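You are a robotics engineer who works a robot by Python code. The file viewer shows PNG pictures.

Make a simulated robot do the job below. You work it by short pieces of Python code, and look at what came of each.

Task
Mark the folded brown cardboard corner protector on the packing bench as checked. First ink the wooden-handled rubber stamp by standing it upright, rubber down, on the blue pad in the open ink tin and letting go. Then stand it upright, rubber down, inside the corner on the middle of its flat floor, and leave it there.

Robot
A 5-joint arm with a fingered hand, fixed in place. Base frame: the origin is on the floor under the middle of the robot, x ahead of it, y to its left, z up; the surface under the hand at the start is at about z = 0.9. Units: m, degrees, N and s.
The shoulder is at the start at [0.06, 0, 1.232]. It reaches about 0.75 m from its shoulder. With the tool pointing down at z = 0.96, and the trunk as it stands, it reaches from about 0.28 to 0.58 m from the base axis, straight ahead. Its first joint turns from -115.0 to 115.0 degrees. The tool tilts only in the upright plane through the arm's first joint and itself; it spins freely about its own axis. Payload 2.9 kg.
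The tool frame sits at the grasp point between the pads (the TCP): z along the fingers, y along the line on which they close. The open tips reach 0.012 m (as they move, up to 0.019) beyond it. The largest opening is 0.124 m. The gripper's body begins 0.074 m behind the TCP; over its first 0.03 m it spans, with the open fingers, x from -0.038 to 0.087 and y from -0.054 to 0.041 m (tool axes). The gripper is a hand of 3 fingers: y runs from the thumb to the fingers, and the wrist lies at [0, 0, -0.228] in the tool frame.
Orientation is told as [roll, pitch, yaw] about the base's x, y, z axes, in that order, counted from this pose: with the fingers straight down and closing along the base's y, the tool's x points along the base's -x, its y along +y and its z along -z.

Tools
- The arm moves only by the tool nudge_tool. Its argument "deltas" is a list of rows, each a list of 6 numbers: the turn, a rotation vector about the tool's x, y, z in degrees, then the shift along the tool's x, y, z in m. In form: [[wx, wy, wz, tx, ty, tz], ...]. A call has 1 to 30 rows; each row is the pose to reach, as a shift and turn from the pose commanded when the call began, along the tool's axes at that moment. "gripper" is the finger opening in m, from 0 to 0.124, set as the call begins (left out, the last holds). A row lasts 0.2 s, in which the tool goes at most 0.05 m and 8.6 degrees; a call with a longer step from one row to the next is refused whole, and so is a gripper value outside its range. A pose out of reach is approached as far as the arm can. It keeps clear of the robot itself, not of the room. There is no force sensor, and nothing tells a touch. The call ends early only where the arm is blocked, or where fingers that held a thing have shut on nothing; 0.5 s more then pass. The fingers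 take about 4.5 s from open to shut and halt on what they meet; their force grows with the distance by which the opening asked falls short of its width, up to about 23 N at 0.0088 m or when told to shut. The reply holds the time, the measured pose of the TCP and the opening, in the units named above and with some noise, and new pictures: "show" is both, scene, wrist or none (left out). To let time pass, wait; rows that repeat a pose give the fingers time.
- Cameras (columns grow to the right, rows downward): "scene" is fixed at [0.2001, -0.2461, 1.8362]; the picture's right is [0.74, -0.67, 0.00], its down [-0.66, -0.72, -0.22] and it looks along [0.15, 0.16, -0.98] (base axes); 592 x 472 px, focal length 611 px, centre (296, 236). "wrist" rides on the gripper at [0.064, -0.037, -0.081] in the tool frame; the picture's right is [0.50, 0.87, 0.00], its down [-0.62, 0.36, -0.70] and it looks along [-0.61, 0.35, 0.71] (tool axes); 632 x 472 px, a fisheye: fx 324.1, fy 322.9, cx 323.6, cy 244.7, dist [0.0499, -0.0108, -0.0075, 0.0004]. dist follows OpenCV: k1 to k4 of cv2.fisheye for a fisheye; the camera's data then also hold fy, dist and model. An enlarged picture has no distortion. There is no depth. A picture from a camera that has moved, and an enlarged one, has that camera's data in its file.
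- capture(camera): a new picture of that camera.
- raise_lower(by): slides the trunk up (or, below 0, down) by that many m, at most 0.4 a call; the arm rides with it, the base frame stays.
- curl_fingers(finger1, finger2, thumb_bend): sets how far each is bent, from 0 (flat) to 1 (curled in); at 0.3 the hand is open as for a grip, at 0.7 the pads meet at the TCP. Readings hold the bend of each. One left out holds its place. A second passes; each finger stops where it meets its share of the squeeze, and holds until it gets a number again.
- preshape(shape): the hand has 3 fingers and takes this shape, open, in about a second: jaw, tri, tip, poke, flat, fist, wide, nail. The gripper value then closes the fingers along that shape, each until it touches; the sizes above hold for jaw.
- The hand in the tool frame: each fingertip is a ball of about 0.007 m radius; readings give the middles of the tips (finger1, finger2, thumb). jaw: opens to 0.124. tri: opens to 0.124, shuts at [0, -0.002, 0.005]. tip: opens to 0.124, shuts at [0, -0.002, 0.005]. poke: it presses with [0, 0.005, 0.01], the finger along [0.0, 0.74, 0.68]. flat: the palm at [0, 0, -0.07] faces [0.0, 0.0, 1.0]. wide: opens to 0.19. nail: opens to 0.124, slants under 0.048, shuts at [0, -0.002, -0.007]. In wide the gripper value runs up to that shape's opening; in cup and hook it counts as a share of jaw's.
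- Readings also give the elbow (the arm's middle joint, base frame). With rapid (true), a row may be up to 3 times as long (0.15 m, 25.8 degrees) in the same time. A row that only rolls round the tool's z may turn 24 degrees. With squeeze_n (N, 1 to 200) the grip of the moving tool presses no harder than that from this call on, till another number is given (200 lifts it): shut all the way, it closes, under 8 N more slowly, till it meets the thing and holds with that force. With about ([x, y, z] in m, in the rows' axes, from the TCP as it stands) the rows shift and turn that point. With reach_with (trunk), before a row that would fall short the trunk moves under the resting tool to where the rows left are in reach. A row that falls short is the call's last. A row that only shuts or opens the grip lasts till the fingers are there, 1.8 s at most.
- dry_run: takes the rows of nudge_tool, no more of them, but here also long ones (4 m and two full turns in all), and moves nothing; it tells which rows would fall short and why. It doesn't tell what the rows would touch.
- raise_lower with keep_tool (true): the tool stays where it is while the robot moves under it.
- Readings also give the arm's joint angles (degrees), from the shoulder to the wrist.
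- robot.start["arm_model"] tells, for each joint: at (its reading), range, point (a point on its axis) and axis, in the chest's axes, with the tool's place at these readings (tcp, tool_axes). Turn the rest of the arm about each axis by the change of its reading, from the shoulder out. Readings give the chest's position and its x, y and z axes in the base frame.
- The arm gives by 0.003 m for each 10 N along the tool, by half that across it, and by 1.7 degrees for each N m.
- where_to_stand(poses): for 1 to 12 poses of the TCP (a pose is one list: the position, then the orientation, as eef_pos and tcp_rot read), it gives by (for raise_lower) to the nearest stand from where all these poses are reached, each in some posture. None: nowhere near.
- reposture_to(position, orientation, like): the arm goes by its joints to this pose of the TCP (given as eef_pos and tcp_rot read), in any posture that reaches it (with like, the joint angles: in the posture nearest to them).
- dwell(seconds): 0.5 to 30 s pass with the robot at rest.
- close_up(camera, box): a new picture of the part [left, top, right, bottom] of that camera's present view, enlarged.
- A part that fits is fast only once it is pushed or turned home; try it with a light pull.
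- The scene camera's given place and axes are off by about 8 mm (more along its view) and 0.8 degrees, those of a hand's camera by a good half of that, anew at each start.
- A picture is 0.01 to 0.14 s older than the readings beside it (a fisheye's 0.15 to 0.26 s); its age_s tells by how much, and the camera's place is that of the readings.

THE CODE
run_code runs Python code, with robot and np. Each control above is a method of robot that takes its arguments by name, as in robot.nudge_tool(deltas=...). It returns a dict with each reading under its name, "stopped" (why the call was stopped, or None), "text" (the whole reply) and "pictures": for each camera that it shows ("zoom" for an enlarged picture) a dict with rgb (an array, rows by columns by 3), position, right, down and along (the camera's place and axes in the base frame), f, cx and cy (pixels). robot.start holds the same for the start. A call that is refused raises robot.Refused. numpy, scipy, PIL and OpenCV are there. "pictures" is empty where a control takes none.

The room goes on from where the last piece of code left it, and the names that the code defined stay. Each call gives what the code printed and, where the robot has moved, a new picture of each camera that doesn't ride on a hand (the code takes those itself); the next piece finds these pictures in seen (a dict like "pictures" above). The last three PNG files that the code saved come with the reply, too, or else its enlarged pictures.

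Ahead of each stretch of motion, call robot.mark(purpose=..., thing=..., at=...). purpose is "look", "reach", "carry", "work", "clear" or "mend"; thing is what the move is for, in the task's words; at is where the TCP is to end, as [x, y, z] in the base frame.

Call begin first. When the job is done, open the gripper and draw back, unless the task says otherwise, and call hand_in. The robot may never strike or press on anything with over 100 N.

Request:
begin()

```text
The code runs in /workdir/runs/start0.
clock: 0.0
eef_pos: [0.4423, -0.0245, 1.2542]
tcp_rot: [0.0, 0.1, 0.2]
grip_width: 0.1241
shape: jaw
bend: [0.3, 0.3, 0.3]
fingertips: [[0.0587, 0.0343, 0.0053], [-0.0591, 0.0344, 0.0052], [0.0, -0.0687, 0.0052]]
joint angles: [3.8, 25.1, 0.0, 73.7, 0.0, 81.2, -93.8]
elbow: [0.2139, -0.0104, 1.4838]
trunk travel left (down, up): [-0.773, 0.217]
chest position: [0.0009, 0.0016, 1.2316]
chest axes: [[1.0, 0.0002, -0.0006], [-0.0002, 1.0, -0.001], [0.0006, 0.001, 1.0]]
at 0 s; pictures: scene
```

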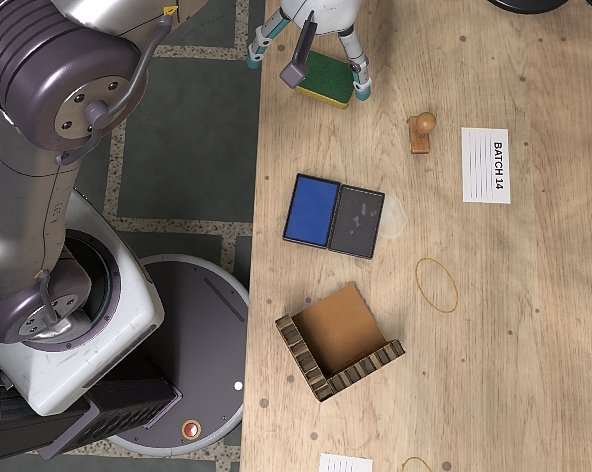

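```python
from PIL import Image
print(robot.start.keys())
print(robot.start['arm_model'])
print(robot.start['text'])
sc=robot.start['pictures']['scene']
print({k:v for k,v in sc.items() if k!='rgb'})
Z={}
for n,b in dict(stamp=[385,95,465,170],tin=[270,160,420,275],corner=[265,270,415,410]).items():
    r=robot.close_up(camera='scene',box=b)
    p=r['pictures']['zoom']; Z[n]=p
    print(n,p['rgb'].shape,{k:v for k,v in p.items() if k!='rgb'})
    Image.fromarray(p['rgb']).save(n+'.png')
```

```text
dict_keys(['stopped', 'text', 'clock', 'eef_pos', 'tcp_rot', 'grip_width', 'shape', 'bend', 'fingertips', 'joint angles', 'elbow', 'trunk travel left (down, up)', 'chest position', 'chest axes', 'pictures', 'arm_model'])
{'at': [3.79, 25.12, 0.0, 73.7, 0.0, 81.19, -93.8], 'range': [[-112.0, 112.0], [-18.0, 155.0], [0.0, 0.0], [2.0, 147.0], [0.0, 0.0], [-115.0, 115.0], [-172.0, 172.0]], 'point': [[0.0593, -0.0011, -0.0999], [0.0593, -0.0012, 0.0001], [0.0966, -0.0038, 0.08], [0.2133, -0.0117, 0.2523], [0.2897, -0.0167, 0.2738], [0.4414, -0.0268, 0.2503], [0.4415, -0.0267, 0.1803]], 'axis': [[0.0006, 0.001, -1.0], [0.066, 0.9978, 0.001], [0.0, 0.0, 0.0], [0.066, 0.9978, 0.001], [0.0, 0.0, 0.0], [0.066, 0.9978, 0.001], [0.0005, 0.001, -1.0]], 'slides': [False, False, False, False, False, False, False], 'tcp': [0.4415, -0.0265, 0.0221], 'tool_axes': [[-1.0, -0.0002, -0.0005], [-0.0002, 1.0, 0.001], [0.0005, 0.001, -1.0]]}
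clock: 0.0
eef_pos: [0.4423, -0.0245, 1.2542]
tcp_rot: [0.0, 0.1, 0.2]
grip_width: 0.1241
shape: jaw
bend: [0.3, 0.3, 0.3]
fingertips: [[0.0587, 0.0343, 0.0053], [-0.0591, 0.0344, 0.0052], [0.0, -0.0687, 0.0052]]
joint angles: [3.8, 25.1, 0.0, 73.7, 0.0, 81.2, -93.8]
elbow: [0.2139, -0.0104, 1.4838]
trunk travel left (down, up): [-0.773, 0.217]
chest position: [0.0009, 0.0016, 1.2316]
chest axes: [[1.0, 0.0002, -0.0006], [-0.0002, 1.0, -0.001], [0.0006, 0.001, 1.0]]
{'position': array([ 0.2001, -0.2461,  1.8362]), 'right': array([ 0.741 , -0.6715,  0.    ]), 'down': array([-0.6553, -0.7231, -0.2186]), 'along': array([ 0.1468,  0.162 , -0.9758]), 'f': 610.8, 'cx': 296.0, 'cy': 236.0, 'age_s': 0.09}
stamp (472, 592, 3) {'position': array([ 0.2001, -0.2461,  1.8362]), 'right': array([ 0.741 , -0.6715,  0.    ]), 'down': array([-0.6553, -0.7231, -0.2186]), 'along': array([ 0.1468,  0.162 , -0.9758]), 'f': 3844.0, 'cx': -515.8, 'cy': 887.4, 'age_s': 0.09}
tin (472, 592, 3) {'position': array([ 0.2001, -0.2461,  1.8362]), 'right': array([ 0.741 , -0.6715,  0.    ]), 'down': array([-0.6553, -0.7231, -0.2186]), 'along': array([ 0.1468,  0.162 , -0.9758]), 'f': 2410.7, 'cx': 102.6, 'cy': 309.0, 'age_s': 0.09}
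corner (472, 592, 3) {'position': array([ 0.2001, -0.2461,  1.8362]), 'right': array([ 0.741 , -0.6715,  0.    ]), 'down': array([-0.6553, -0.7231, -0.2186]), 'along': array([ 0.1468,  0.162 , -0.9758]), 'f': 2059.3, 'cx': 147.7, 'cy': -114.6, 'age_s': 0.09}
at 0 s; pictures: stamp.png, tin.png, corner.png
```

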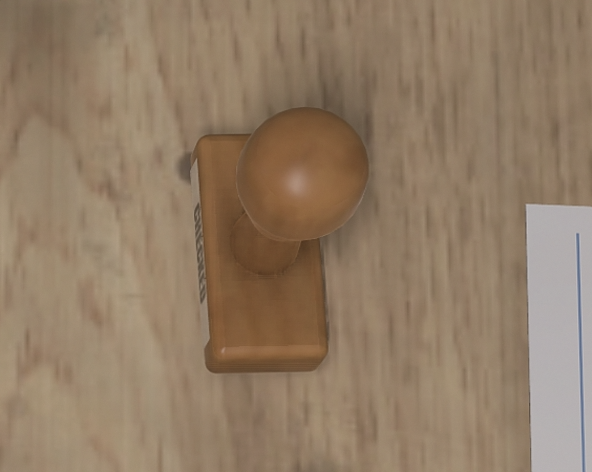

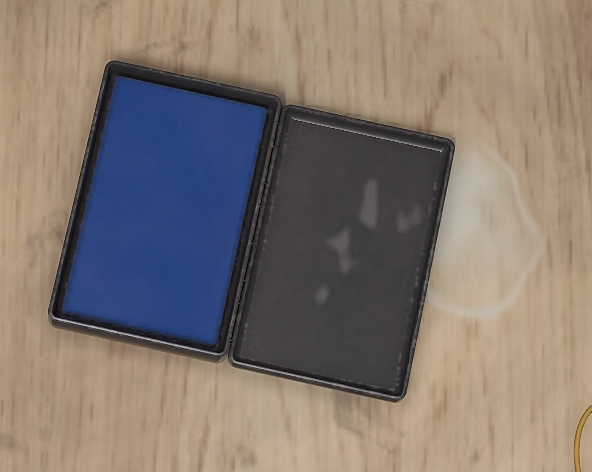

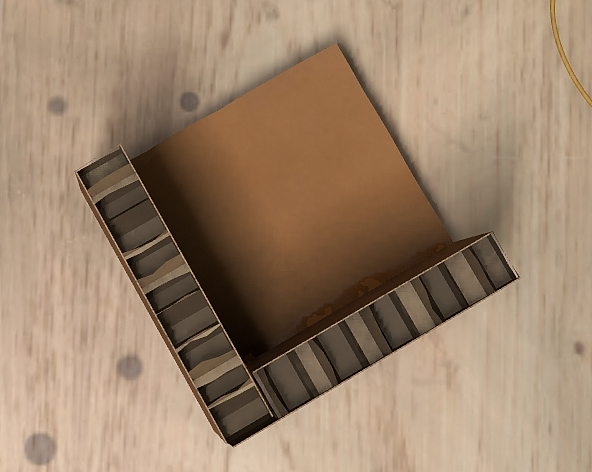

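```python
import cv2
def ray(p,u,v):
    if p.get('model') and 'fish' in str(p.get('model')):
        K=np.array([[p['f'],0,p['cx']],[0,p['fy'],p['cy']],[0,0,1.]])
        x,y=cv2.fisheye.undistortPoints(np.array([[[u,v]]],float),K,np.array(p['dist'],float))[0,0]
    else:
        x=(u-p['cx'])/p['f'];y=(v-p['cy'])/p.get('fy',p['f'])
    d=np.array(p['right'])*x+np.array(p['down'])*y+np.array(p['along'])
    return np.array(p['position']),d/np.linalg.norm(d)
def onz(p,u,v,z):
    o,d=ray(p,u,v); return o+d*(z-o[2])/d[2]
def proj(p,P):
    q=np.array(P)-p['position']
    c=np.array([q@p['right'],q@p['down'],q@p['along']])
    if p.get('model') and 'fish' in str(p.get('model')):
        r=np.hypot(c[0],c[1]);th=np.arctan2(r,c[2]);k=p['dist']
        td=th*(1+k[0]*th**2+k[1]*th**4+k[2]*th**6+k[3]*th**8)
        return np.array([p['cx']+p['f']*td*c[0]/r,p['cy']+p['fy']*td*c[1]/r])
    return np.array([p['cx']+p['f']*c[0]/c[2],p['cy']+p.get('fy',p['f'])*c[1]/c[2]])
def tri(*obs):
    A=np.zeros((3,3));b=np.zeros(3);rs=[]
    for p,u,v in obs:
        o,d=ray(p,u,v);M=np.eye(3)-np.outer(d,d);A+=M;b+=M@o;rs.append((o,M))
    X=np.linalg.solve(A,b)
    return X,[float(np.linalg.norm(M@(X-o))) for o,M in rs]
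np.set_printoptions(precision=4,suppress=True)
r=robot.capture(camera='wrist'); w0=r['pictures']['wrist']
print({k:v for k,v in w0.items() if k!='rgb'})
Image.fromarray(w0['rgb']).resize((1264,944),Image.LANCZOS).save('w0.png')
print('stamp',[onz(Z['stamp'],*q,0.92) for q in [(198,135),(312,135),(327,355),(212,357),(265,243)]], onz(Z['stamp'],302,174,0.965))
print('pad',[onz(Z['tin'],*q,0.91) for q in [(115,75),(268,108),(217,345),(63,312)]])
print('floor',[onz(Z['corner'],*q,0.91) for q in [(133,160),(336,42),(453,242),(250,360)]])
print('walls',[onz(Z['corner'],*q,0.98) for q in [(76,172),(122,146),(232,446),(519,277),(492,232),(253,372)]])
```

```text
{'position': array([ 0.3798, -0.0607,  1.3338]), 'right': array([-0.5001,  0.8659,  0.0002]), 'down': array([0.6178, 0.3567, 0.7008]), 'along': array([ 0.6068,  0.3506, -0.7134]), 'f': 324.1, 'cx': 323.6, 'cy': 244.7, 'fy': 322.9, 'dist': array([ 0.0499, -0.0108, -0.0075,  0.0004]), 'model': 'fisheye', 'age_s': 0.214}
stamp [array([ 0.6053, -0.0705,  0.92  ]), array([ 0.6269, -0.09  ,  0.92  ]), array([ 0.5877, -0.1347,  0.92  ]), array([ 0.5659, -0.1157,  0.92  ]), array([ 0.5973, -0.1029,  0.92  ])] [ 0.597  -0.1033  0.965 ]
pad [array([ 0.408 , -0.0242,  0.91  ]), array([ 0.4441, -0.0757,  0.91  ]), array([ 0.363 , -0.1332,  0.91  ]), array([ 0.3271, -0.0828,  0.91  ])]
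floor [array([ 0.25  , -0.1812,  0.91  ]), array([ 0.3538, -0.2035,  0.91  ]), array([ 0.3309, -0.3035,  0.91  ]), array([ 0.2295, -0.2804,  0.91  ])]
walls [array([ 0.2255, -0.174 ,  0.98  ]), array([ 0.2467, -0.1788,  0.98  ]), array([ 0.1991, -0.2977,  0.98  ]), array([ 0.3312, -0.3274,  0.98  ]), array([ 0.3357, -0.307 ,  0.98  ]), array([ 0.225 , -0.2821,  0.98  ])]
at 0 s; pictures: w0.png
```

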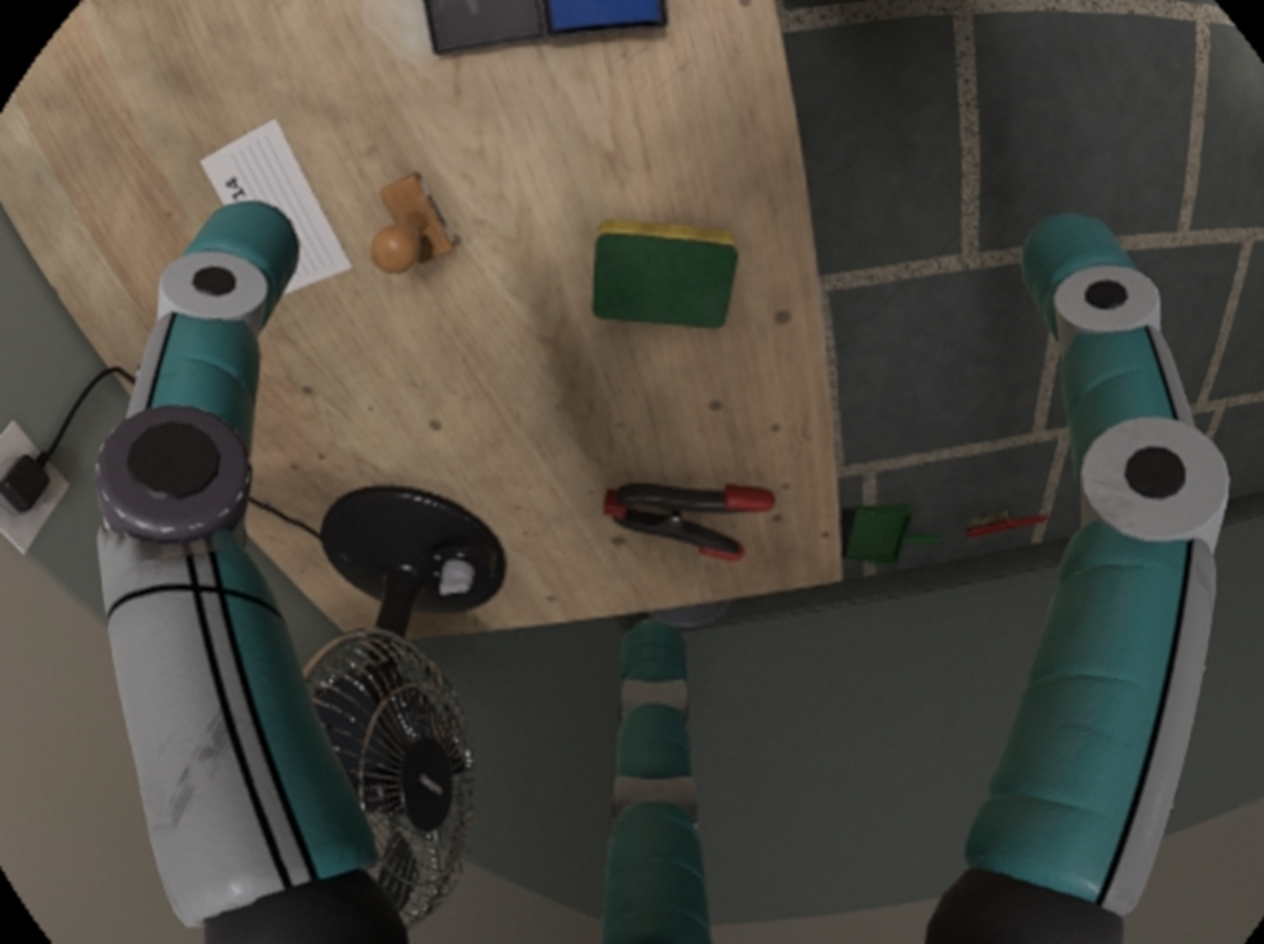

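```python
def zoom(cam,b,name):
    p=robot.close_up(camera=cam,box=b)['pictures']['zoom']; Z[name]=p
    Image.fromarray(p['rgb']).save(name+'.png'); print(name,p['rgb'].shape,{k:v for k,v in p.items() if k!='rgb'}); return p
zoom('wrist',[168,75,248,147],'ws0')
zoom('wrist',[195,0,355,80],'wt0')
zoom('scene',[440,110,540,215],'card')
```

```text
ws0 (632, 632, 3) {'position': array([ 0.3798, -0.0607,  1.3338]), 'right': array([-0.5001,  0.8659,  0.0002]), 'down': array([0.6178, 0.3567, 0.7008]), 'along': array([ 0.6068,  0.3506, -0.7134]), 'f': 1967.4, 'cx': 1110.9, 'cy': 1234.8, 'age_s': 0.214}
wt0 (632, 632, 3) {'position': array([ 0.3798, -0.0607,  1.3338]), 'right': array([-0.5001,  0.8659,  0.0002]), 'down': array([0.6178, 0.3567, 0.7008]), 'along': array([ 0.6068,  0.3506, -0.7134]), 'f': 1006.9, 'cx': 513.5, 'cy': 1084.8, 'age_s': 0.214}
card (472, 592, 3) {'position': array([ 0.2001, -0.2461,  1.8362]), 'right': array([ 0.741 , -0.6715,  0.    ]), 'down': array([-0.6553, -0.7231, -0.2186]), 'along': array([ 0.1468,  0.162 , -0.9758]), 'f': 2745.7, 'cx': -576.1, 'cy': 566.4, 'age_s': 0.09}
at 0 s; pictures: ws0.png, wt0.png, card.png
```

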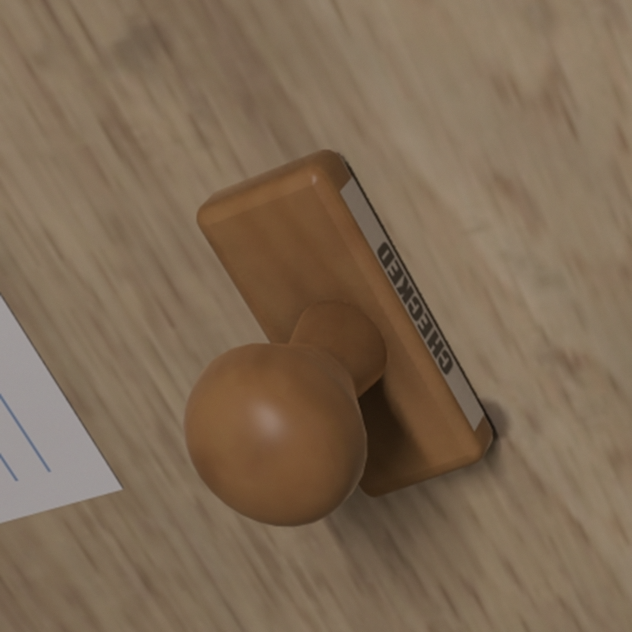

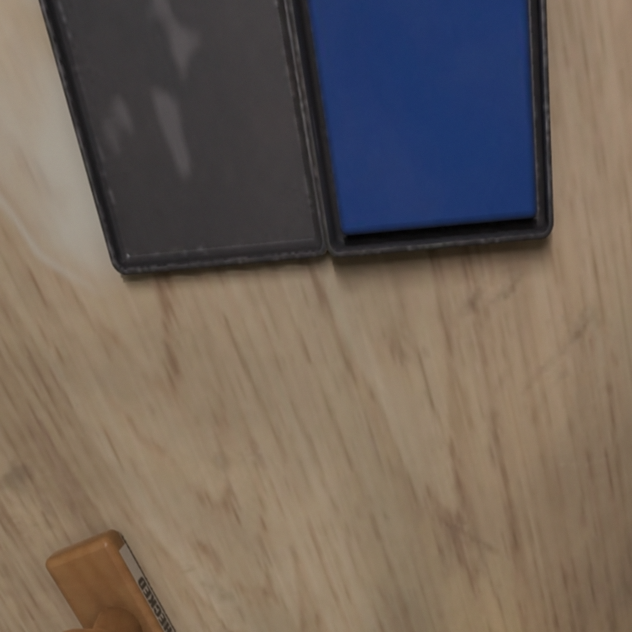

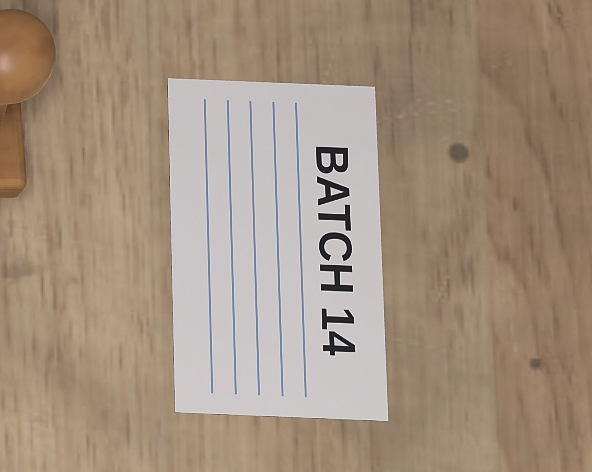

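```python
print('card',tri((Z['card'],168,78),(Z['ws0'],122,489)), onz(Z['card'],168,78,.9), onz(Z['ws0'],122,489,.9))
print('card2',tri((Z['card'],175,412),(w0,275/2,120/2)), onz(Z['card'],175,412,.9), onz(w0,275/2,60,.9))
print('knob',tri((Z['stamp'],302,174),(Z['ws0'],276,434)))
print('pad1',tri((Z['tin'],115,75),(Z['wt0'],535,217)),onz(Z['tin'],115,75,.91),onz(Z['wt0'],535,217,.91))
print('pad2',tri((Z['tin'],268,108),(Z['wt0'],344,234)),onz(Z['tin'],268,108,.91),onz(Z['wt0'],344,234,.91))
for z in (0.95,.96,.97,.98): print(z,onz(Z['stamp'],302,174,z),onz(Z['ws0'],276,434,z))
for z in (.91,.92,.93): print(z,onz(Z['stamp'],265,243,z),onz(Z['ws0'],342,346,z))
print([onz(Z['ws0'],*q,.92) for q in [(197,215),(320,170),(482,450),(370,497)]])
for yaw in (-40,50):
  print(robot.where_to_stand(poses=[[0.597,-0.103,0.96,0,0,yaw],[0.597,-0.103,1.06,0,0,yaw],[0.385,-0.08,0.97,0,0,yaw],[0.29,-0.24,0.97,0,0,yaw],[0.29,-0.24,1.1,0,0,yaw]])['text'])
```

```text
card (array([ 0.6332, -0.1457,  0.9478]), [0.006702126082188122, 0.006702126082188137]) [ 0.6639 -0.1375  0.9   ] [ 0.6562 -0.1581  0.9   ]
card2 (array([ 0.5526, -0.2289,  0.9451]), [0.004471478264289783, 0.004471478264289676]) [ 0.5755 -0.2277  0.9   ] [ 0.5672 -0.2479  0.9   ]
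knob (array([ 0.5715, -0.1123,  1.0075]), [0.0057764921883841245, 0.0057764921883841185])
pad1 (array([ 0.395 , -0.0421,  0.977 ]), [0.0027984670724733995, 0.0027984670724735088]) [ 0.408  -0.0242  0.91  ] [ 0.4003 -0.0409  0.91  ]
pad2 (array([ 0.4266, -0.0874,  0.975 ]), [0.00041715709528364814, 0.0004171570952835848]) [ 0.4441 -0.0757  0.91  ] [ 0.4346 -0.092   0.91  ]
0.95 [ 0.6038 -0.1008  0.95  ] [ 0.5979 -0.123   0.95  ]
0.96 [ 0.5993 -0.1024  0.96  ] [ 0.5922 -0.1214  0.96  ]
0.97 [ 0.5947 -0.1041  0.97  ] [ 0.5865 -0.1197  0.97  ]
0.98 [ 0.5902 -0.1057  0.98  ] [ 0.5809 -0.1181  0.98  ]
0.91 [ 0.6017 -0.1013  0.91  ] [ 0.595 -0.122  0.91 ]
0.92 [ 0.5973 -0.1029  0.92  ] [ 0.59   -0.1205  0.92  ]
0.93 [ 0.593  -0.1044  0.93  ] [ 0.5849 -0.1191  0.93  ]
[array([ 0.5792, -0.1516,  0.92  ]), array([ 0.5591, -0.1329,  0.92  ]), array([ 0.5966, -0.0892,  0.92  ]), array([ 0.6186, -0.107 ,  0.92  ])]
by: None
by: None
at 0 s; pictures: scene
```

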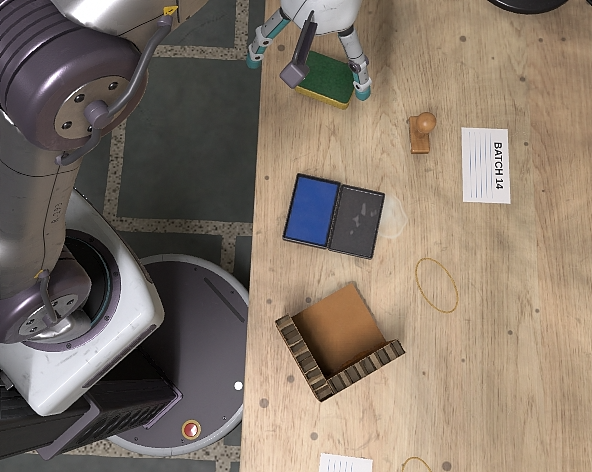

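```python
S0=robot.start
def zq(cam,b):
    return robot.close_up(camera=cam,box=b)['pictures']['zoom']
# tiles for calibration
SCT=[zq('scene',[x,y,x+148,y+118]) for x in (240,342,444) for y in (0,90,180,270,354)]
WT={0:[zq('wrist',[x,y,x+150,y+150]) for x in (60,160,260) for y in (0,100,170)]}
zoom('scene',[235,10,385,110],'tips_s0')
zoom('wrist',[70,85,170,185],'thumb_w0')
zoom('wrist',[490,90,590,190],'f1_w0')
```

```text
tips_s0 (472, 592, 3) {'position': array([ 0.2001, -0.2461,  1.8362]), 'right': array([ 0.741 , -0.6715,  0.    ]), 'down': array([-0.6553, -0.7231, -0.2186]), 'along': array([ 0.1468,  0.162 , -0.9758]), 'f': 2410.7, 'cx': 240.7, 'cy': 930.6, 'age_s': 0.09}
thumb_w0 (632, 632, 3) {'position': array([ 0.3798, -0.0607,  1.3338]), 'right': array([-0.5001,  0.8659,  0.0002]), 'down': array([0.6178, 0.3567, 0.7008]), 'along': array([ 0.6068,  0.3506, -0.7134]), 'f': 1147.3, 'cx': 1219.7, 'cy': 815.8, 'age_s': 0.214}
f1_w0 (632, 632, 3) {'position': array([ 0.3798, -0.0607,  1.3338]), 'right': array([-0.5001,  0.8659,  0.0002]), 'down': array([0.6178, 0.3567, 0.7008]), 'along': array([ 0.6068,  0.3506, -0.7134]), 'f': 1086.4, 'cx': -609.9, 'cy': 778.2, 'age_s': 0.214}
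at 0 s; pictures: tips_s0.png, thumb_w0.png, f1_w0.png
```

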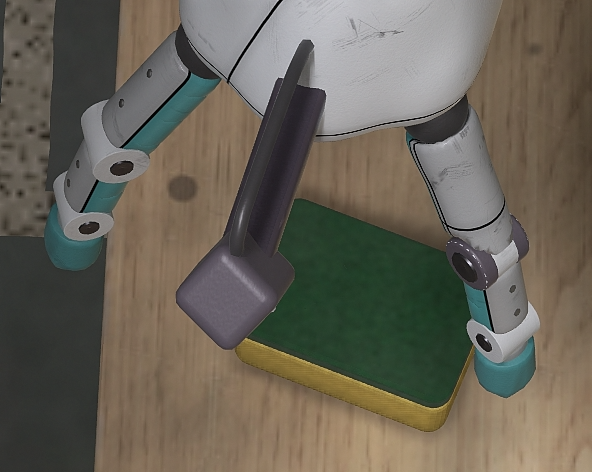

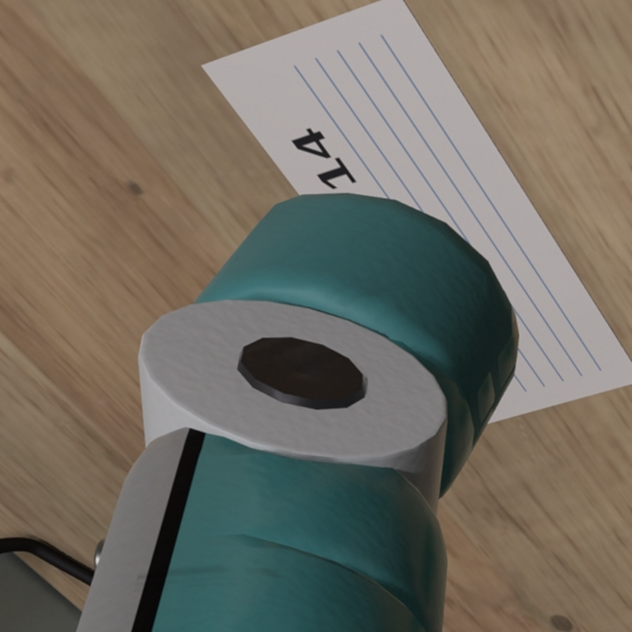

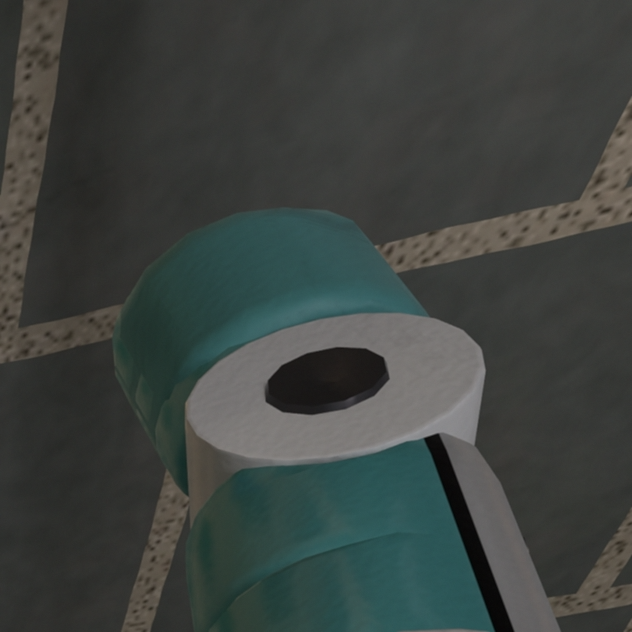

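```python
from scipy.spatial.transform import Rotation as Ro, Slerp
R0=np.diag([-1.,1,-1])
def Rof(rpy): return Ro.from_euler('xyz',rpy,degrees=True).as_matrix()@R0
def rpyof(R): return Ro.from_matrix(R@R0.T).as_euler('xyz',degrees=True)
Rs=Rof(S0['tcp_rot']);ps=np.array(S0['eef_pos'])
for t in S0['fingertips']:
    P=ps+Rs@np.array(t); print(P,'scene',proj(Z['tips_s0'],P),'wrist x2',2*proj(w0,P))
print('cam in scene',proj(Z['tips_s0'],w0['position']))
print('cam in tool',Rs.T@(w0['position']-ps))
SH=np.array([0.060,0.0])
def azim(p): return np.degrees(np.arctan2(p[1]-SH[1],p[0]-SH[0]))
def Rarm(p,tilt,roll):
    # roll: yaw of hand relative to the arm's plane; tilt>0: tips lean outward
    return (Ro.from_euler('z',azim(p),degrees=True)*Ro.from_euler('y',-tilt,degrees=True)*Ro.from_euler('z',roll,degrees=True)).as_matrix()@R0
def rows_from(p0,Rc,poses):
    return [list(np.degrees(Ro.from_matrix(Rc.T@R).as_rotvec()))+list(Rc.T@(np.array(p)-p0)) for p,R in poses]
G=np.array([0.592,-0.115,0.96])
for tilt in (6,8,10,12):
    print(tilt,robot.where_to_stand(poses=[list(p)+list(rpyof(Rarm(p,tilt,-132))) for p in [G,G+[0,0,.08],[0.385,-0.08,0.97],[0.29,-0.24,0.97],[0.29,-0.24,1.1]]])['text'])
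print(Rarm(G,10,-132))
```

```text
[0.3835 0.0096 1.249 ] scene [106.0525 266.4191] wrist x2 [1027.5123  283.4084]
[0.5013 0.0101 1.2489] scene [427.7755   0.3063] wrist x2 [649.3868 652.0195]
[ 0.4425 -0.0932  1.249 ] scene [533.6637 393.6667] wrist x2 [263.6427 282.2808]
cam in scene [278.8968 304.4143]
cam in tool [ 0.0628 -0.036  -0.0795]
6 by: None
8 by: None
10 by: None
12 by: None
[[ 0.8011  0.574   0.1697]
 [ 0.5871 -0.8087 -0.0367]
 [ 0.1162  0.129  -0.9848]]
at 0 s; pictures: scene
```

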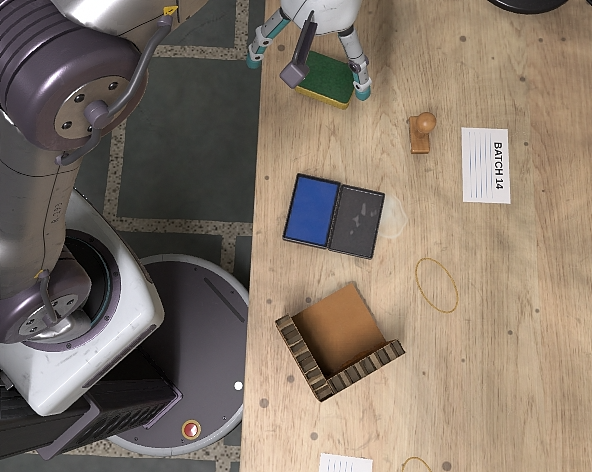

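```python
for tilt in (0,10,15,20,25):
    print(tilt,[robot.where_to_stand(poses=[[float(x) for x in list(p)+list(rpyof(Rarm(p,tilt,-132)))]])['text'] for p in [G,G+[0,0,.08],[0.385,-0.08,0.97],[0.29,-0.24,0.97],[0.29,-0.24,1.1]]])
for tilt in (8,10,12,15):
    rows=rows_from(ps,Rs,[(G+[0,0,.08],Rarm(G,tilt,-132)),(G,Rarm(G,tilt,-132))])
    print(tilt,robot.dry_run(deltas=[[float(x) for x in r] for r in rows])['text'])
```

```text
0 ['by: None', 'by: None', 'by: 0.0', 'by: 0.0', 'by: 0.0']
10 ['by: None', 'by: None', 'by: 0.0', 'by: 0.0', 'by: 0.0']
15 ['by: 0.0', 'by: 0.0', 'by: 0.0', 'by: 0.0', 'by: 0.0']
20 ['by: 0.0', 'by: 0.0', 'by: 0.0', 'by: 0.0', 'by: 0.0']
25 ['by: 0.0', 'by: 0.0', 'by: 0.0', 'by: 0.0', 'by: 0.0']
8 would fall short: row 1 (row 1: the arm can't take that pose from this posture; short by 0.168 m and 89.0 degrees; another posture of the arm reaches the last pose; with reach_with the robot looks for a place from which the rows are in reach)
fingertips at the last pose, as now bent (base frame): [[0.66, -0.11, 0.964], [0.565, -0.178, 0.953], [0.553, -0.06, 0.948]]
10 would fall short: row 1 (row 1: the arm can't take that pose from this posture; short by 0.206 m and 108.0 degrees; another posture of the arm reaches the last pose; with reach_with the robot looks for a place from which the rows are in reach)
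fingertips at the last pose, as now bent (base frame): [[0.66, -0.11, 0.967], [0.565, -0.179, 0.953], [0.554, -0.061, 0.946]]
12 would fall short: row 1 (row 1: the arm can't take that pose from this posture; short by 0.222 m and 117.0 degrees; another posture of the arm reaches the last pose; with reach_with the robot looks for a place from which the rows are in reach)
fingertips at the last pose, as now bent (base frame): [[0.66, -0.109, 0.969], [0.565, -0.179, 0.952], [0.554, -0.061, 0.945]]
15 would fall short: row 1 (row 1: the arm can't take that pose from this posture; short by 0.233 m and 123.0 degrees; another posture of the arm reaches the last pose; with reach_with the robot looks for a place from which the rows are in reach)
fingertips at the last pose, as now bent (base frame): [[0.659, -0.109, 0.972], [0.566, -0.179, 0.952], [0.555, -0.061, 0.942]]
at 0 s; pictures: scene
```

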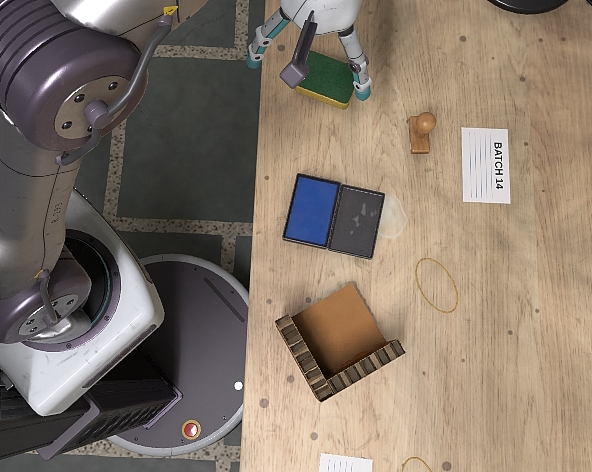

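```python
SH=np.array(S0['chest position'][:2])+np.array([0.0593,-0.0012]); print(SH)
def path(states,step=0.03,ang=7.0,ease=False):
    out=[]
    for a,b in zip(states[:-1],states[1:]):
        a=np.array(a,float);b=np.array(b,float)
        dR=np.hypot(abs(b[4]-a[4]+azim(b)-azim(a)),abs(b[3]-a[3]))
        n=int(max(1,np.ceil(np.linalg.norm(b[:3]-a[:3])/step),np.ceil(dR/ang)))
        for i in range(1,n+1): out.append(a+(b-a)*i/n)
    return out
def torows(p0,Rc,sts): return [[float(x) for x in r] for r in rows_from(p0,Rc,[(s[:3],Rarm(s,s[3],s[4])) for s in sts])]
st0=np.array([*ps,0,3.8])
for tilt in (8,10,11,12,13,15):
    sts=path([st0,[*(G+[0,0,.08]),tilt,-132],[*G,tilt,-132]])
    print(tilt,len(sts),robot.dry_run(deltas=torows(ps,Rs,sts))['text'])
```

```text
[0.0602 0.0004]
8 24 every row is in reach
fingertips at the last pose, as now bent (base frame): [[0.66, -0.11, 0.964], [0.565, -0.178, 0.953], [0.553, -0.06, 0.948]]
10 24 every row is in reach
fingertips at the last pose, as now bent (base frame): [[0.66, -0.11, 0.967], [0.565, -0.178, 0.953], [0.554, -0.06, 0.946]]
11 24 every row is in reach
fingertips at the last pose, as now bent (base frame): [[0.66, -0.11, 0.968], [0.565, -0.179, 0.952], [0.554, -0.061, 0.945]]
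12 24 every row is in reach
fingertips at the last pose, as now bent (base frame): [[0.66, -0.11, 0.969], [0.565, -0.179, 0.952], [0.554, -0.061, 0.945]]
13 24 every row is in reach
fingertips at the last pose, as now bent (base frame): [[0.659, -0.11, 0.97], [0.565, -0.179, 0.952], [0.554, -0.061, 0.944]]
15 24 every row is in reach
fingertips at the last pose, as now bent (base frame): [[0.659, -0.109, 0.972], [0.566, -0.179, 0.952], [0.555, -0.061, 0.942]]
at 0 s; pictures: scene
```

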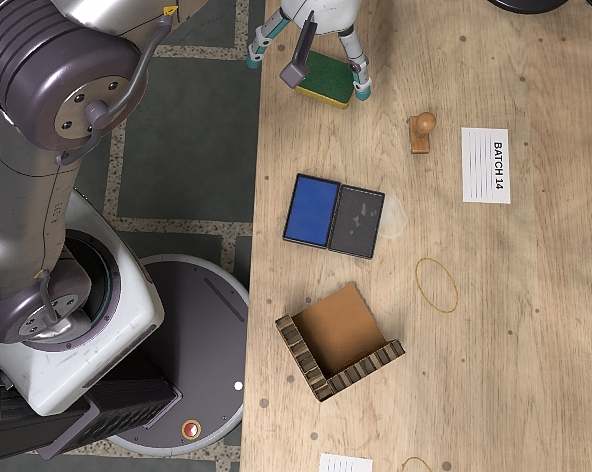

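```python
CUR=dict(p=np.array([0.4424,-0.0247,1.2538]),R=R0.copy())
CUR['s']=np.array([*CUR['p'],0,-azim(CUR['p'])])
LOG=[]
def go(sts,**kw):
    rows=torows(CUR['p'],CUR['R'],sts)
    r=robot.nudge_tool(deltas=rows,**kw)
    s=np.array(sts[-1],float);CUR.update(p=s[:3].copy(),R=Rarm(s,s[3],s[4]),s=s)
    print(r['text']);print('stopped',r['stopped'],'cmd',CUR['p'],rpyof(CUR['R']));LOG.append((dict(CUR),r))
    return r
TILT,ROLL=11,-132
PRE=np.array([0.583,-0.113,1.04])
robot.mark(purpose='reach',thing='rubber stamp',at=[float(x) for x in G])
r1=go(path([CUR['s'],[*PRE,TILT,ROLL]],ang=7.8),gripper=0.075)
w1=robot.capture(camera='wrist')['pictures']['wrist']
Image.fromarray(w1['rgb']).resize((1264,944),Image.LANCZOS).save('w1.png')
```

```text
clock: 4.5
eef_pos: [0.5851, -0.1128, 1.0404]
tcp_rot: [8.3, 7.3, -143.8]
grip_width: 0.0749
shape: jaw
bend: [0.46, 0.46, 0.46]
fingertips: [[0.0383, 0.0225, 0.0047], [-0.0376, 0.022, 0.0054], [-0.0002, -0.0437, 0.0051]]
joint angles: [12.3, 62.5, 0.0, 54.6, 0.0, 51.9, 42.0]
elbow: [0.3305, -0.0605, 1.3385]
joints allow a turn about the tool's z of: [130.0, -210.0]
trunk travel left (down, up): [-0.773, 0.217]
chest position: [0.002, 0.001, 1.2324]
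chest axes: [[1.0, 0.0, -0.0011], [0.0, 1.0, -0.0007], [0.0011, 0.0007, 1.0]]
stopped None cmd [ 0.583 -0.113  1.04 ] [   8.2197    7.3353 -143.7106]
at 4 s; pictures: scene, w1.png
```

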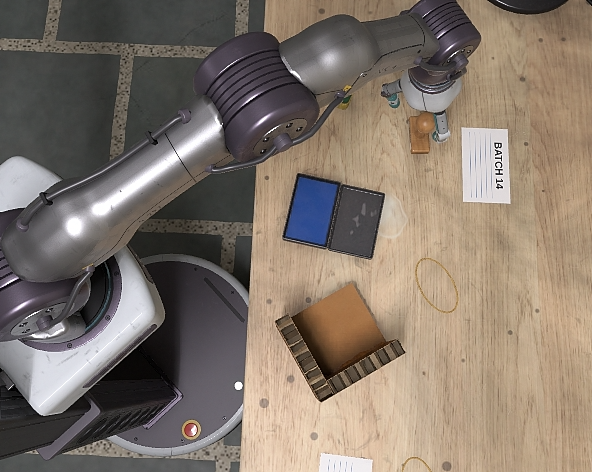

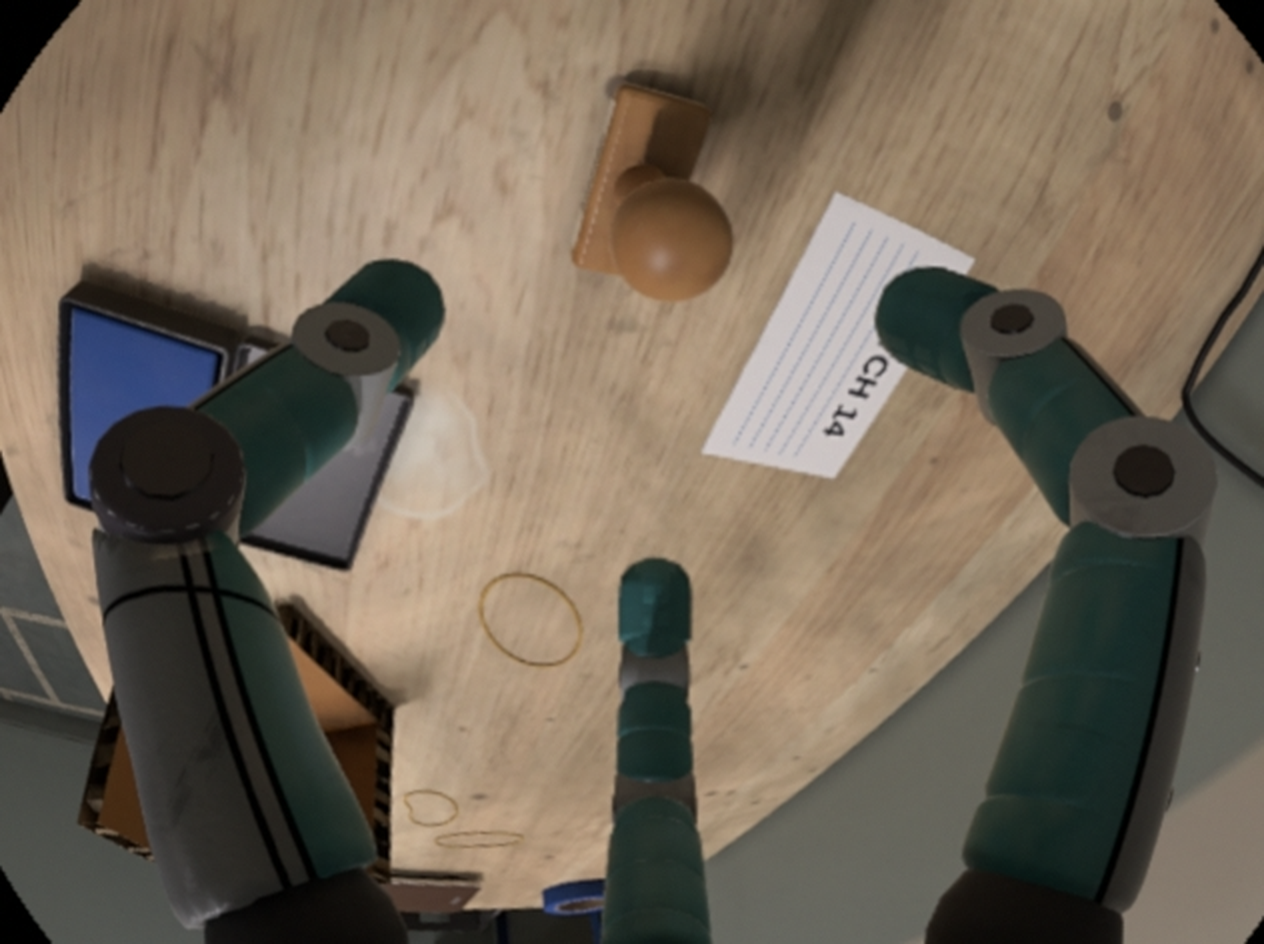

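```python
WT[1]=[zq('wrist',[x,y,x+150,y+150]) for x in (40,140,240,340,440) for y in (0,100,200)]
zoom('wrist',[265,30,390,160],'ws1')
zoom('wrist',[20,120,220,300],'wt1')
zoom('wrist',[30,285,215,450],'wc1')
```

```text
ws1 (632, 632, 3) {'position': array([ 0.6008, -0.0417,  1.1205]), 'right': array([ 0.8945, -0.407 ,  0.1849]), 'down': array([-0.4198, -0.6228,  0.6602]), 'along': array([-0.1535, -0.6681, -0.728 ]), 'f': 1243.1, 'cx': 298.1, 'cy': 964.5, 'age_s': 0.215}
wt1 (632, 632, 3) {'position': array([ 0.6008, -0.0417,  1.1205]), 'right': array([ 0.8945, -0.407 ,  0.1849]), 'down': array([-0.4198, -0.6228,  0.6602]), 'along': array([-0.1535, -0.6681, -0.728 ]), 'f': 599.4, 'cx': 829.7, 'cy': 415.6, 'age_s': 0.215}
wc1 (632, 632, 3) {'position': array([ 0.6008, -0.0417,  1.1205]), 'right': array([ 0.8945, -0.407 ,  0.1849]), 'down': array([-0.4198, -0.6228,  0.6602]), 'along': array([-0.1535, -0.6681, -0.728 ]), 'f': 547.2, 'cx': 822.0, 'cy': -8.1, 'age_s': 0.215}
at 4 s; pictures: ws1.png, wt1.png, wc1.png
```

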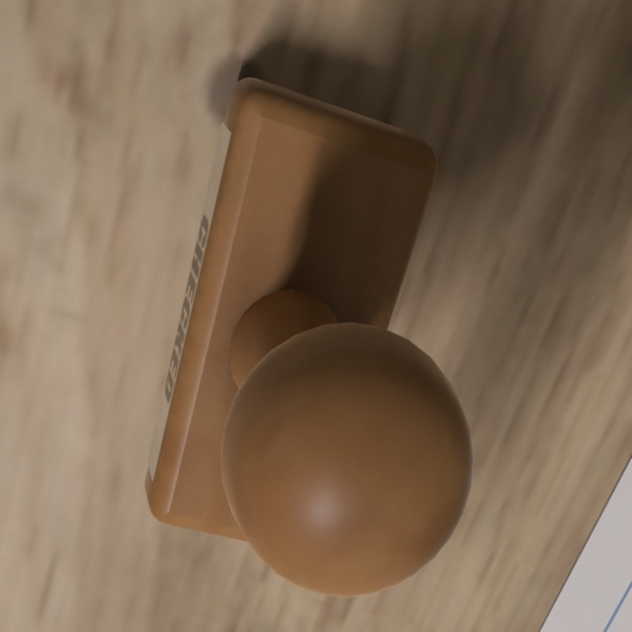

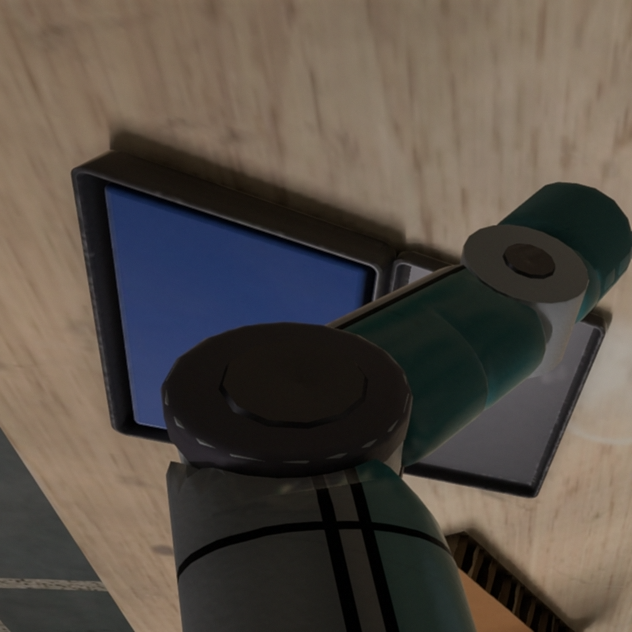

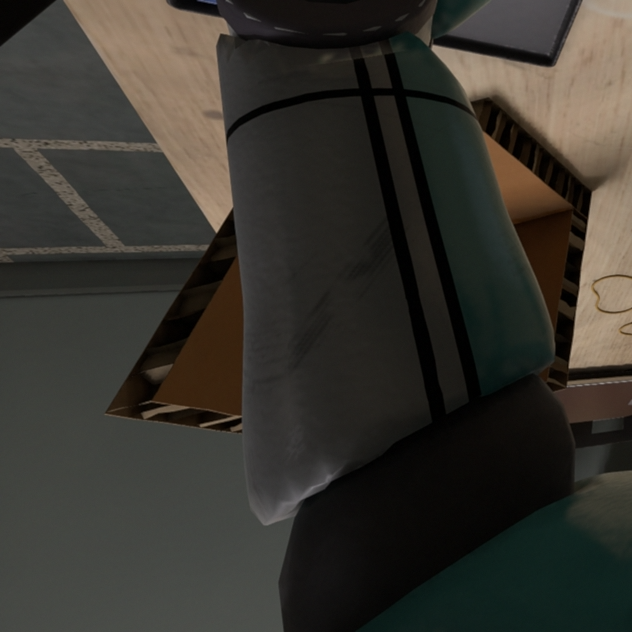

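```python
X0,X1,Y0,Y1,RES=0.15,0.90,-0.50,0.20,0.0005
gx,gy=np.meshgrid(np.arange(X0,X1,RES),np.arange(Y0,Y1,RES))
def ortho(tiles,z,fix=lambda p:p):
    out=np.zeros(gx.shape+(3,),np.uint8);best=np.zeros(gx.shape,np.float32)
    for p0 in tiles:
        p=fix(p0)
        q=np.stack([gx-p['position'][0],gy-p['position'][1],np.full(gx.shape,z-p['position'][2])],-1).astype(np.float32)
        c=q@np.stack([p['right'],p['down'],p['along']],1).astype(np.float32)
        u=(p['cx']+p['f']*c[...,0]/c[...,2]).astype(np.float32);v=(p['cy']+p['f']*c[...,1]/c[...,2]).astype(np.float32)
        h,w=p['rgb'].shape[:2]
        m=np.minimum(np.minimum(u,w-1-u),np.minimum(v,h-1-v))*(c[...,2]>0)
        im=cv2.remap(p['rgb'],u-.5,v-.5,cv2.INTER_LINEAR)
        k=m>best;out[k]=im[k];best[k]=m[k]
    return out
O={'s':ortho(SCT,.9),0:ortho(WT[0],.9),1:ortho(WT[1],.9)}
Image.fromarray(np.hstack([O['s'],O[0],O[1]])[::-1]).resize((2000,622),Image.LANCZOS).save('ortho.png')
print('knob',tri((Z['ws0'],276,434),(Z['ws1'],347,459)))
print('card',tri((Z['ws0'],122,489),(w1,836/2,193/2)),tri((w0,275/2,60),(w1,702/2,452/2)))
```

```text
knob (array([ 0.6112, -0.1266,  0.9263]), [0.0002801250997718077, 0.0002801250997718102])
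card (array([ 0.6925, -0.172 ,  0.8468]), [0.0026245012675785717, 0.0026245012675786598]) (array([ 0.582 , -0.2627,  0.8693]), [0.0018319492164877407, 0.0018319492164878305])
at 4 s; pictures: ortho.png
```

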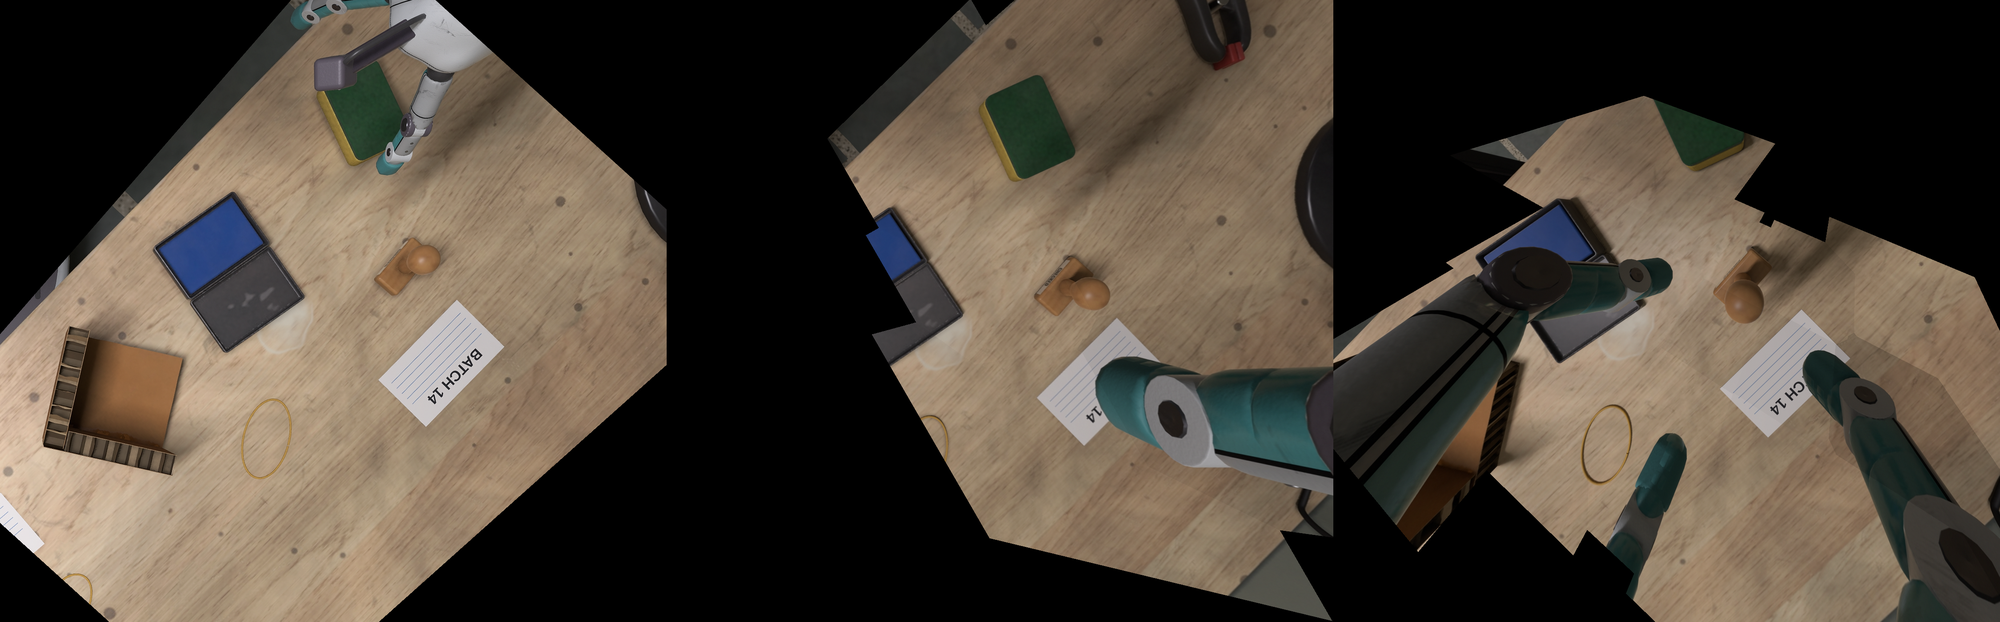

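```python
from scipy.optimize import least_squares
def hp(im):
    g=cv2.cvtColor(im,cv2.COLOR_RGB2GRAY).astype(np.float32)+5
    g=np.log(g);return cv2.GaussianBlur(g,(0,0),1.3)-cv2.GaussianBlur(g,(0,0),7)
def woodmask(im):
    hsv=cv2.cvtColor(cv2.GaussianBlur(im,(0,0),1.5),cv2.COLOR_RGB2HSV)
    return ((hsv[...,2]>85)&(hsv[...,1]<115)).astype(np.uint8)
def match(A,B,srch=70,hw=28,stride=30,thr=0.6):
    a,b=hp(A),hp(B);ma=cv2.erode(woodmask(A),np.ones((2*hw+15,)*2,np.uint8));mb=cv2.erode(woodmask(B),np.ones((2*hw+15,)*2,np.uint8))
    out=[];H,W=a.shape
    for y in range(hw+srch,H-hw-srch,stride):
        for x in range(hw+srch,W-hw-srch,stride):
            if not ma[y,x]: continue
            c=cv2.matchTemplate(b[y-hw-srch:y+hw+srch+1,x-hw-srch:x+hw+srch+1],a[y-hw:y+hw+1,x-hw:x+hw+1],cv2.TM_CCOEFF_NORMED)
            _,m,_,(j,i)=cv2.minMaxLoc(c)
            if m<thr or i in(0,2*srch) or j in(0,2*srch): continue
            dx=.5*(c[i,j-1]-c[i,j+1])/(c[i,j-1]-2*m+c[i,j+1]);dy=.5*(c[i-1,j]-c[i+1,j])/(c[i-1,j]-2*m+c[i+1,j])
            xb,yb=x+j-srch+dx,y+i-srch+dy
            if mb[int(yb),int(xb)]: out.append([X0+x*RES,Y0+y*RES,X0+xb*RES,Y0+yb*RES])
    out=np.array(out)
    if len(out)<8: return out
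    Hh,inl=cv2.findHomography(out[:,:2]*1000,out[:,2:]*1000,cv2.RANSAC,1.0)
    return out[inl[:,0]>0]
M={(a,b):match(O[a],O[b]) for a,b in [(0,'s'),(1,'s'),(1,0)]}
print({k:len(v) for k,v in M.items()})
CAM={'s':sc,0:WT[0][0],1:WT[1][0]}
print([ (t['position']) for t in WT[1][:4]], w1['position'])
def Cm(p): return np.stack([p['right'],p['down'],p['along']],1)
def camdirs(p,xy,z=.9):
    q=np.c_[xy,np.full(len(xy),z)]-p['position'];c=q@Cm(p);return c/np.linalg.norm(c,axis=1)[:,None]
MD={k:(camdirs(CAM[k[0]],v[:,:2]),camdirs(CAM[k[1]],v[:,2:])) for k,v in M.items()}
def campose(x,k,p=None):
    p=CAM[k] if p is None else p;C=Cm(p)
    if k=='s': return p['position']+C@x[1:4], C@Ro.from_rotvec(x[4:7]).as_matrix()
    e=x[13+6*k:19+6*k]
    return p['position']+C@x[7:10]+e[:3], C@Ro.from_rotvec(x[10:13]+e[3:]).as_matrix()
def fixed(x,k,p):
    o,C=campose(x,k,p);q=dict(p);q.update(position=o,right=C[:,0],down=C[:,1],along=C[:,2]);return q
EXTRA=[]
def res(x,nv):
    r=[]
    for (a,b),(da,db) in MD.items():
        P=[]
        for k,d in((a,da),(b,db)):
            o,C=campose(x,k);D=d@C.T;P.append(o+D*((x[0]-o[2])/D[:,2])[:,None])
        r.append(((P[0]-P[1])[:,:2]/0.0005).ravel())
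    r+= [[(x[0]-.9)/.01],x[1:4]/[.008,.008,.015],x[4:7]/np.radians(.8),x[7:10]/[.005,.005,.008],x[10:13]/np.radians(.5)]
    for k in range(nv): r+=[x[13+6*k:16+6*k]/.0007,x[16+6*k:19+6*k]/np.radians(.12)]
    for f in EXTRA: r.append(f(x))
    return np.concatenate(r)
def solve(nv):
    x=np.zeros(13+6*nv);x[0]=.9
    s=least_squares(res,x,args=(nv,),loss='soft_l1',f_scale=2,x_scale=.01);x=s.x
    sd=np.sqrt(np.diag(np.linalg.inv(s.jac.T@s.jac)))
    print('z',x[0],sd[0],'\nscene',x[1:4],np.degrees(x[4:7]),sd[1:4],'\nwrist',x[7:10],np.degrees(x[10:13]),sd[7:10],'\nper view',x[13:],'rms',np.sqrt(np.mean(s.fun**2)))
    return x
XC=solve(2)
print('knob',tri((fixed(XC,0,Z['ws0']),276,434),(fixed(XC,1,Z['ws1']),347,459),(fixed(XC,'s',Z['stamp']),302,174)))
for t in S0['fingertips']:
    P=ps+Rs@np.array(t); print(P,'scene',proj(fixed(XC,'s',Z['tips_s0']),P),'wrist x2',2*proj(fixed(XC,0,w0),P))
for t in r1['fingertips']:
    P=np.array(r1['eef_pos'])+Rof(r1['tcp_rot'])@np.array(t); print(P,'wrist x2',2*proj(fixed(XC,1,w1),P),2*proj(w1,P))
```

```text
{(0, 's'): 453, (1, 's'): 363, (1, 0): 277}
[array([ 0.6008, -0.0417,  1.1205]), array([ 0.6008, -0.0417,  1.1205]), array([ 0.6008, -0.0417,  1.1205]), array([ 0.6008, -0.0417,  1.1205])] [ 0.6008 -0.0417  1.1205]
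z 0.9023400018685553 0.00533965219279175 
scene [-0.0015  0.006  -0.0024] [-0.0016  0.7813  0.3928] [0.0024 0.0017 0.0062] 
wrist [-0.0019  0.0024  0.0068] [-0.7953 -0.001  -0.5727] [0.0009 0.0034 0.0039] 
per view [ 0.0001 -0.     -0.0008  0.0006  0.001  -0.0009 -0.0001  0.      0.0008
 -0.0013 -0.001   0.0004] rms 0.40045633692362576
knob (array([ 0.6035, -0.117 ,  0.9619]), [0.00034690303531708267, 0.00018126477607382016, 0.00021338577393927803])
[0.3835 0.0096 1.249 ] scene [ 74.38   246.7016] wrist x2 [1065.3258  256.0099]
[0.5013 0.0101 1.2489] scene [392.9021 -18.6015] wrist x2 [655.4388 643.6251]
[ 0.4425 -0.0932  1.249 ] scene [500.9778 371.7406] wrist x2 [251.1043 242.5054]
[ 0.6295 -0.1088  1.0439] wrist x2 [922.325  324.0215] [894.2867 357.0168]
[ 0.5685 -0.1529  1.0335] wrist x2 [657.006  585.0877] [648.5427 603.0618]
[ 0.561  -0.0778  1.0291] wrist x2 [406.5411 316.096 ] [406.9206 355.4302]
at 4 s; pictures: none, as the robot has not moved
```

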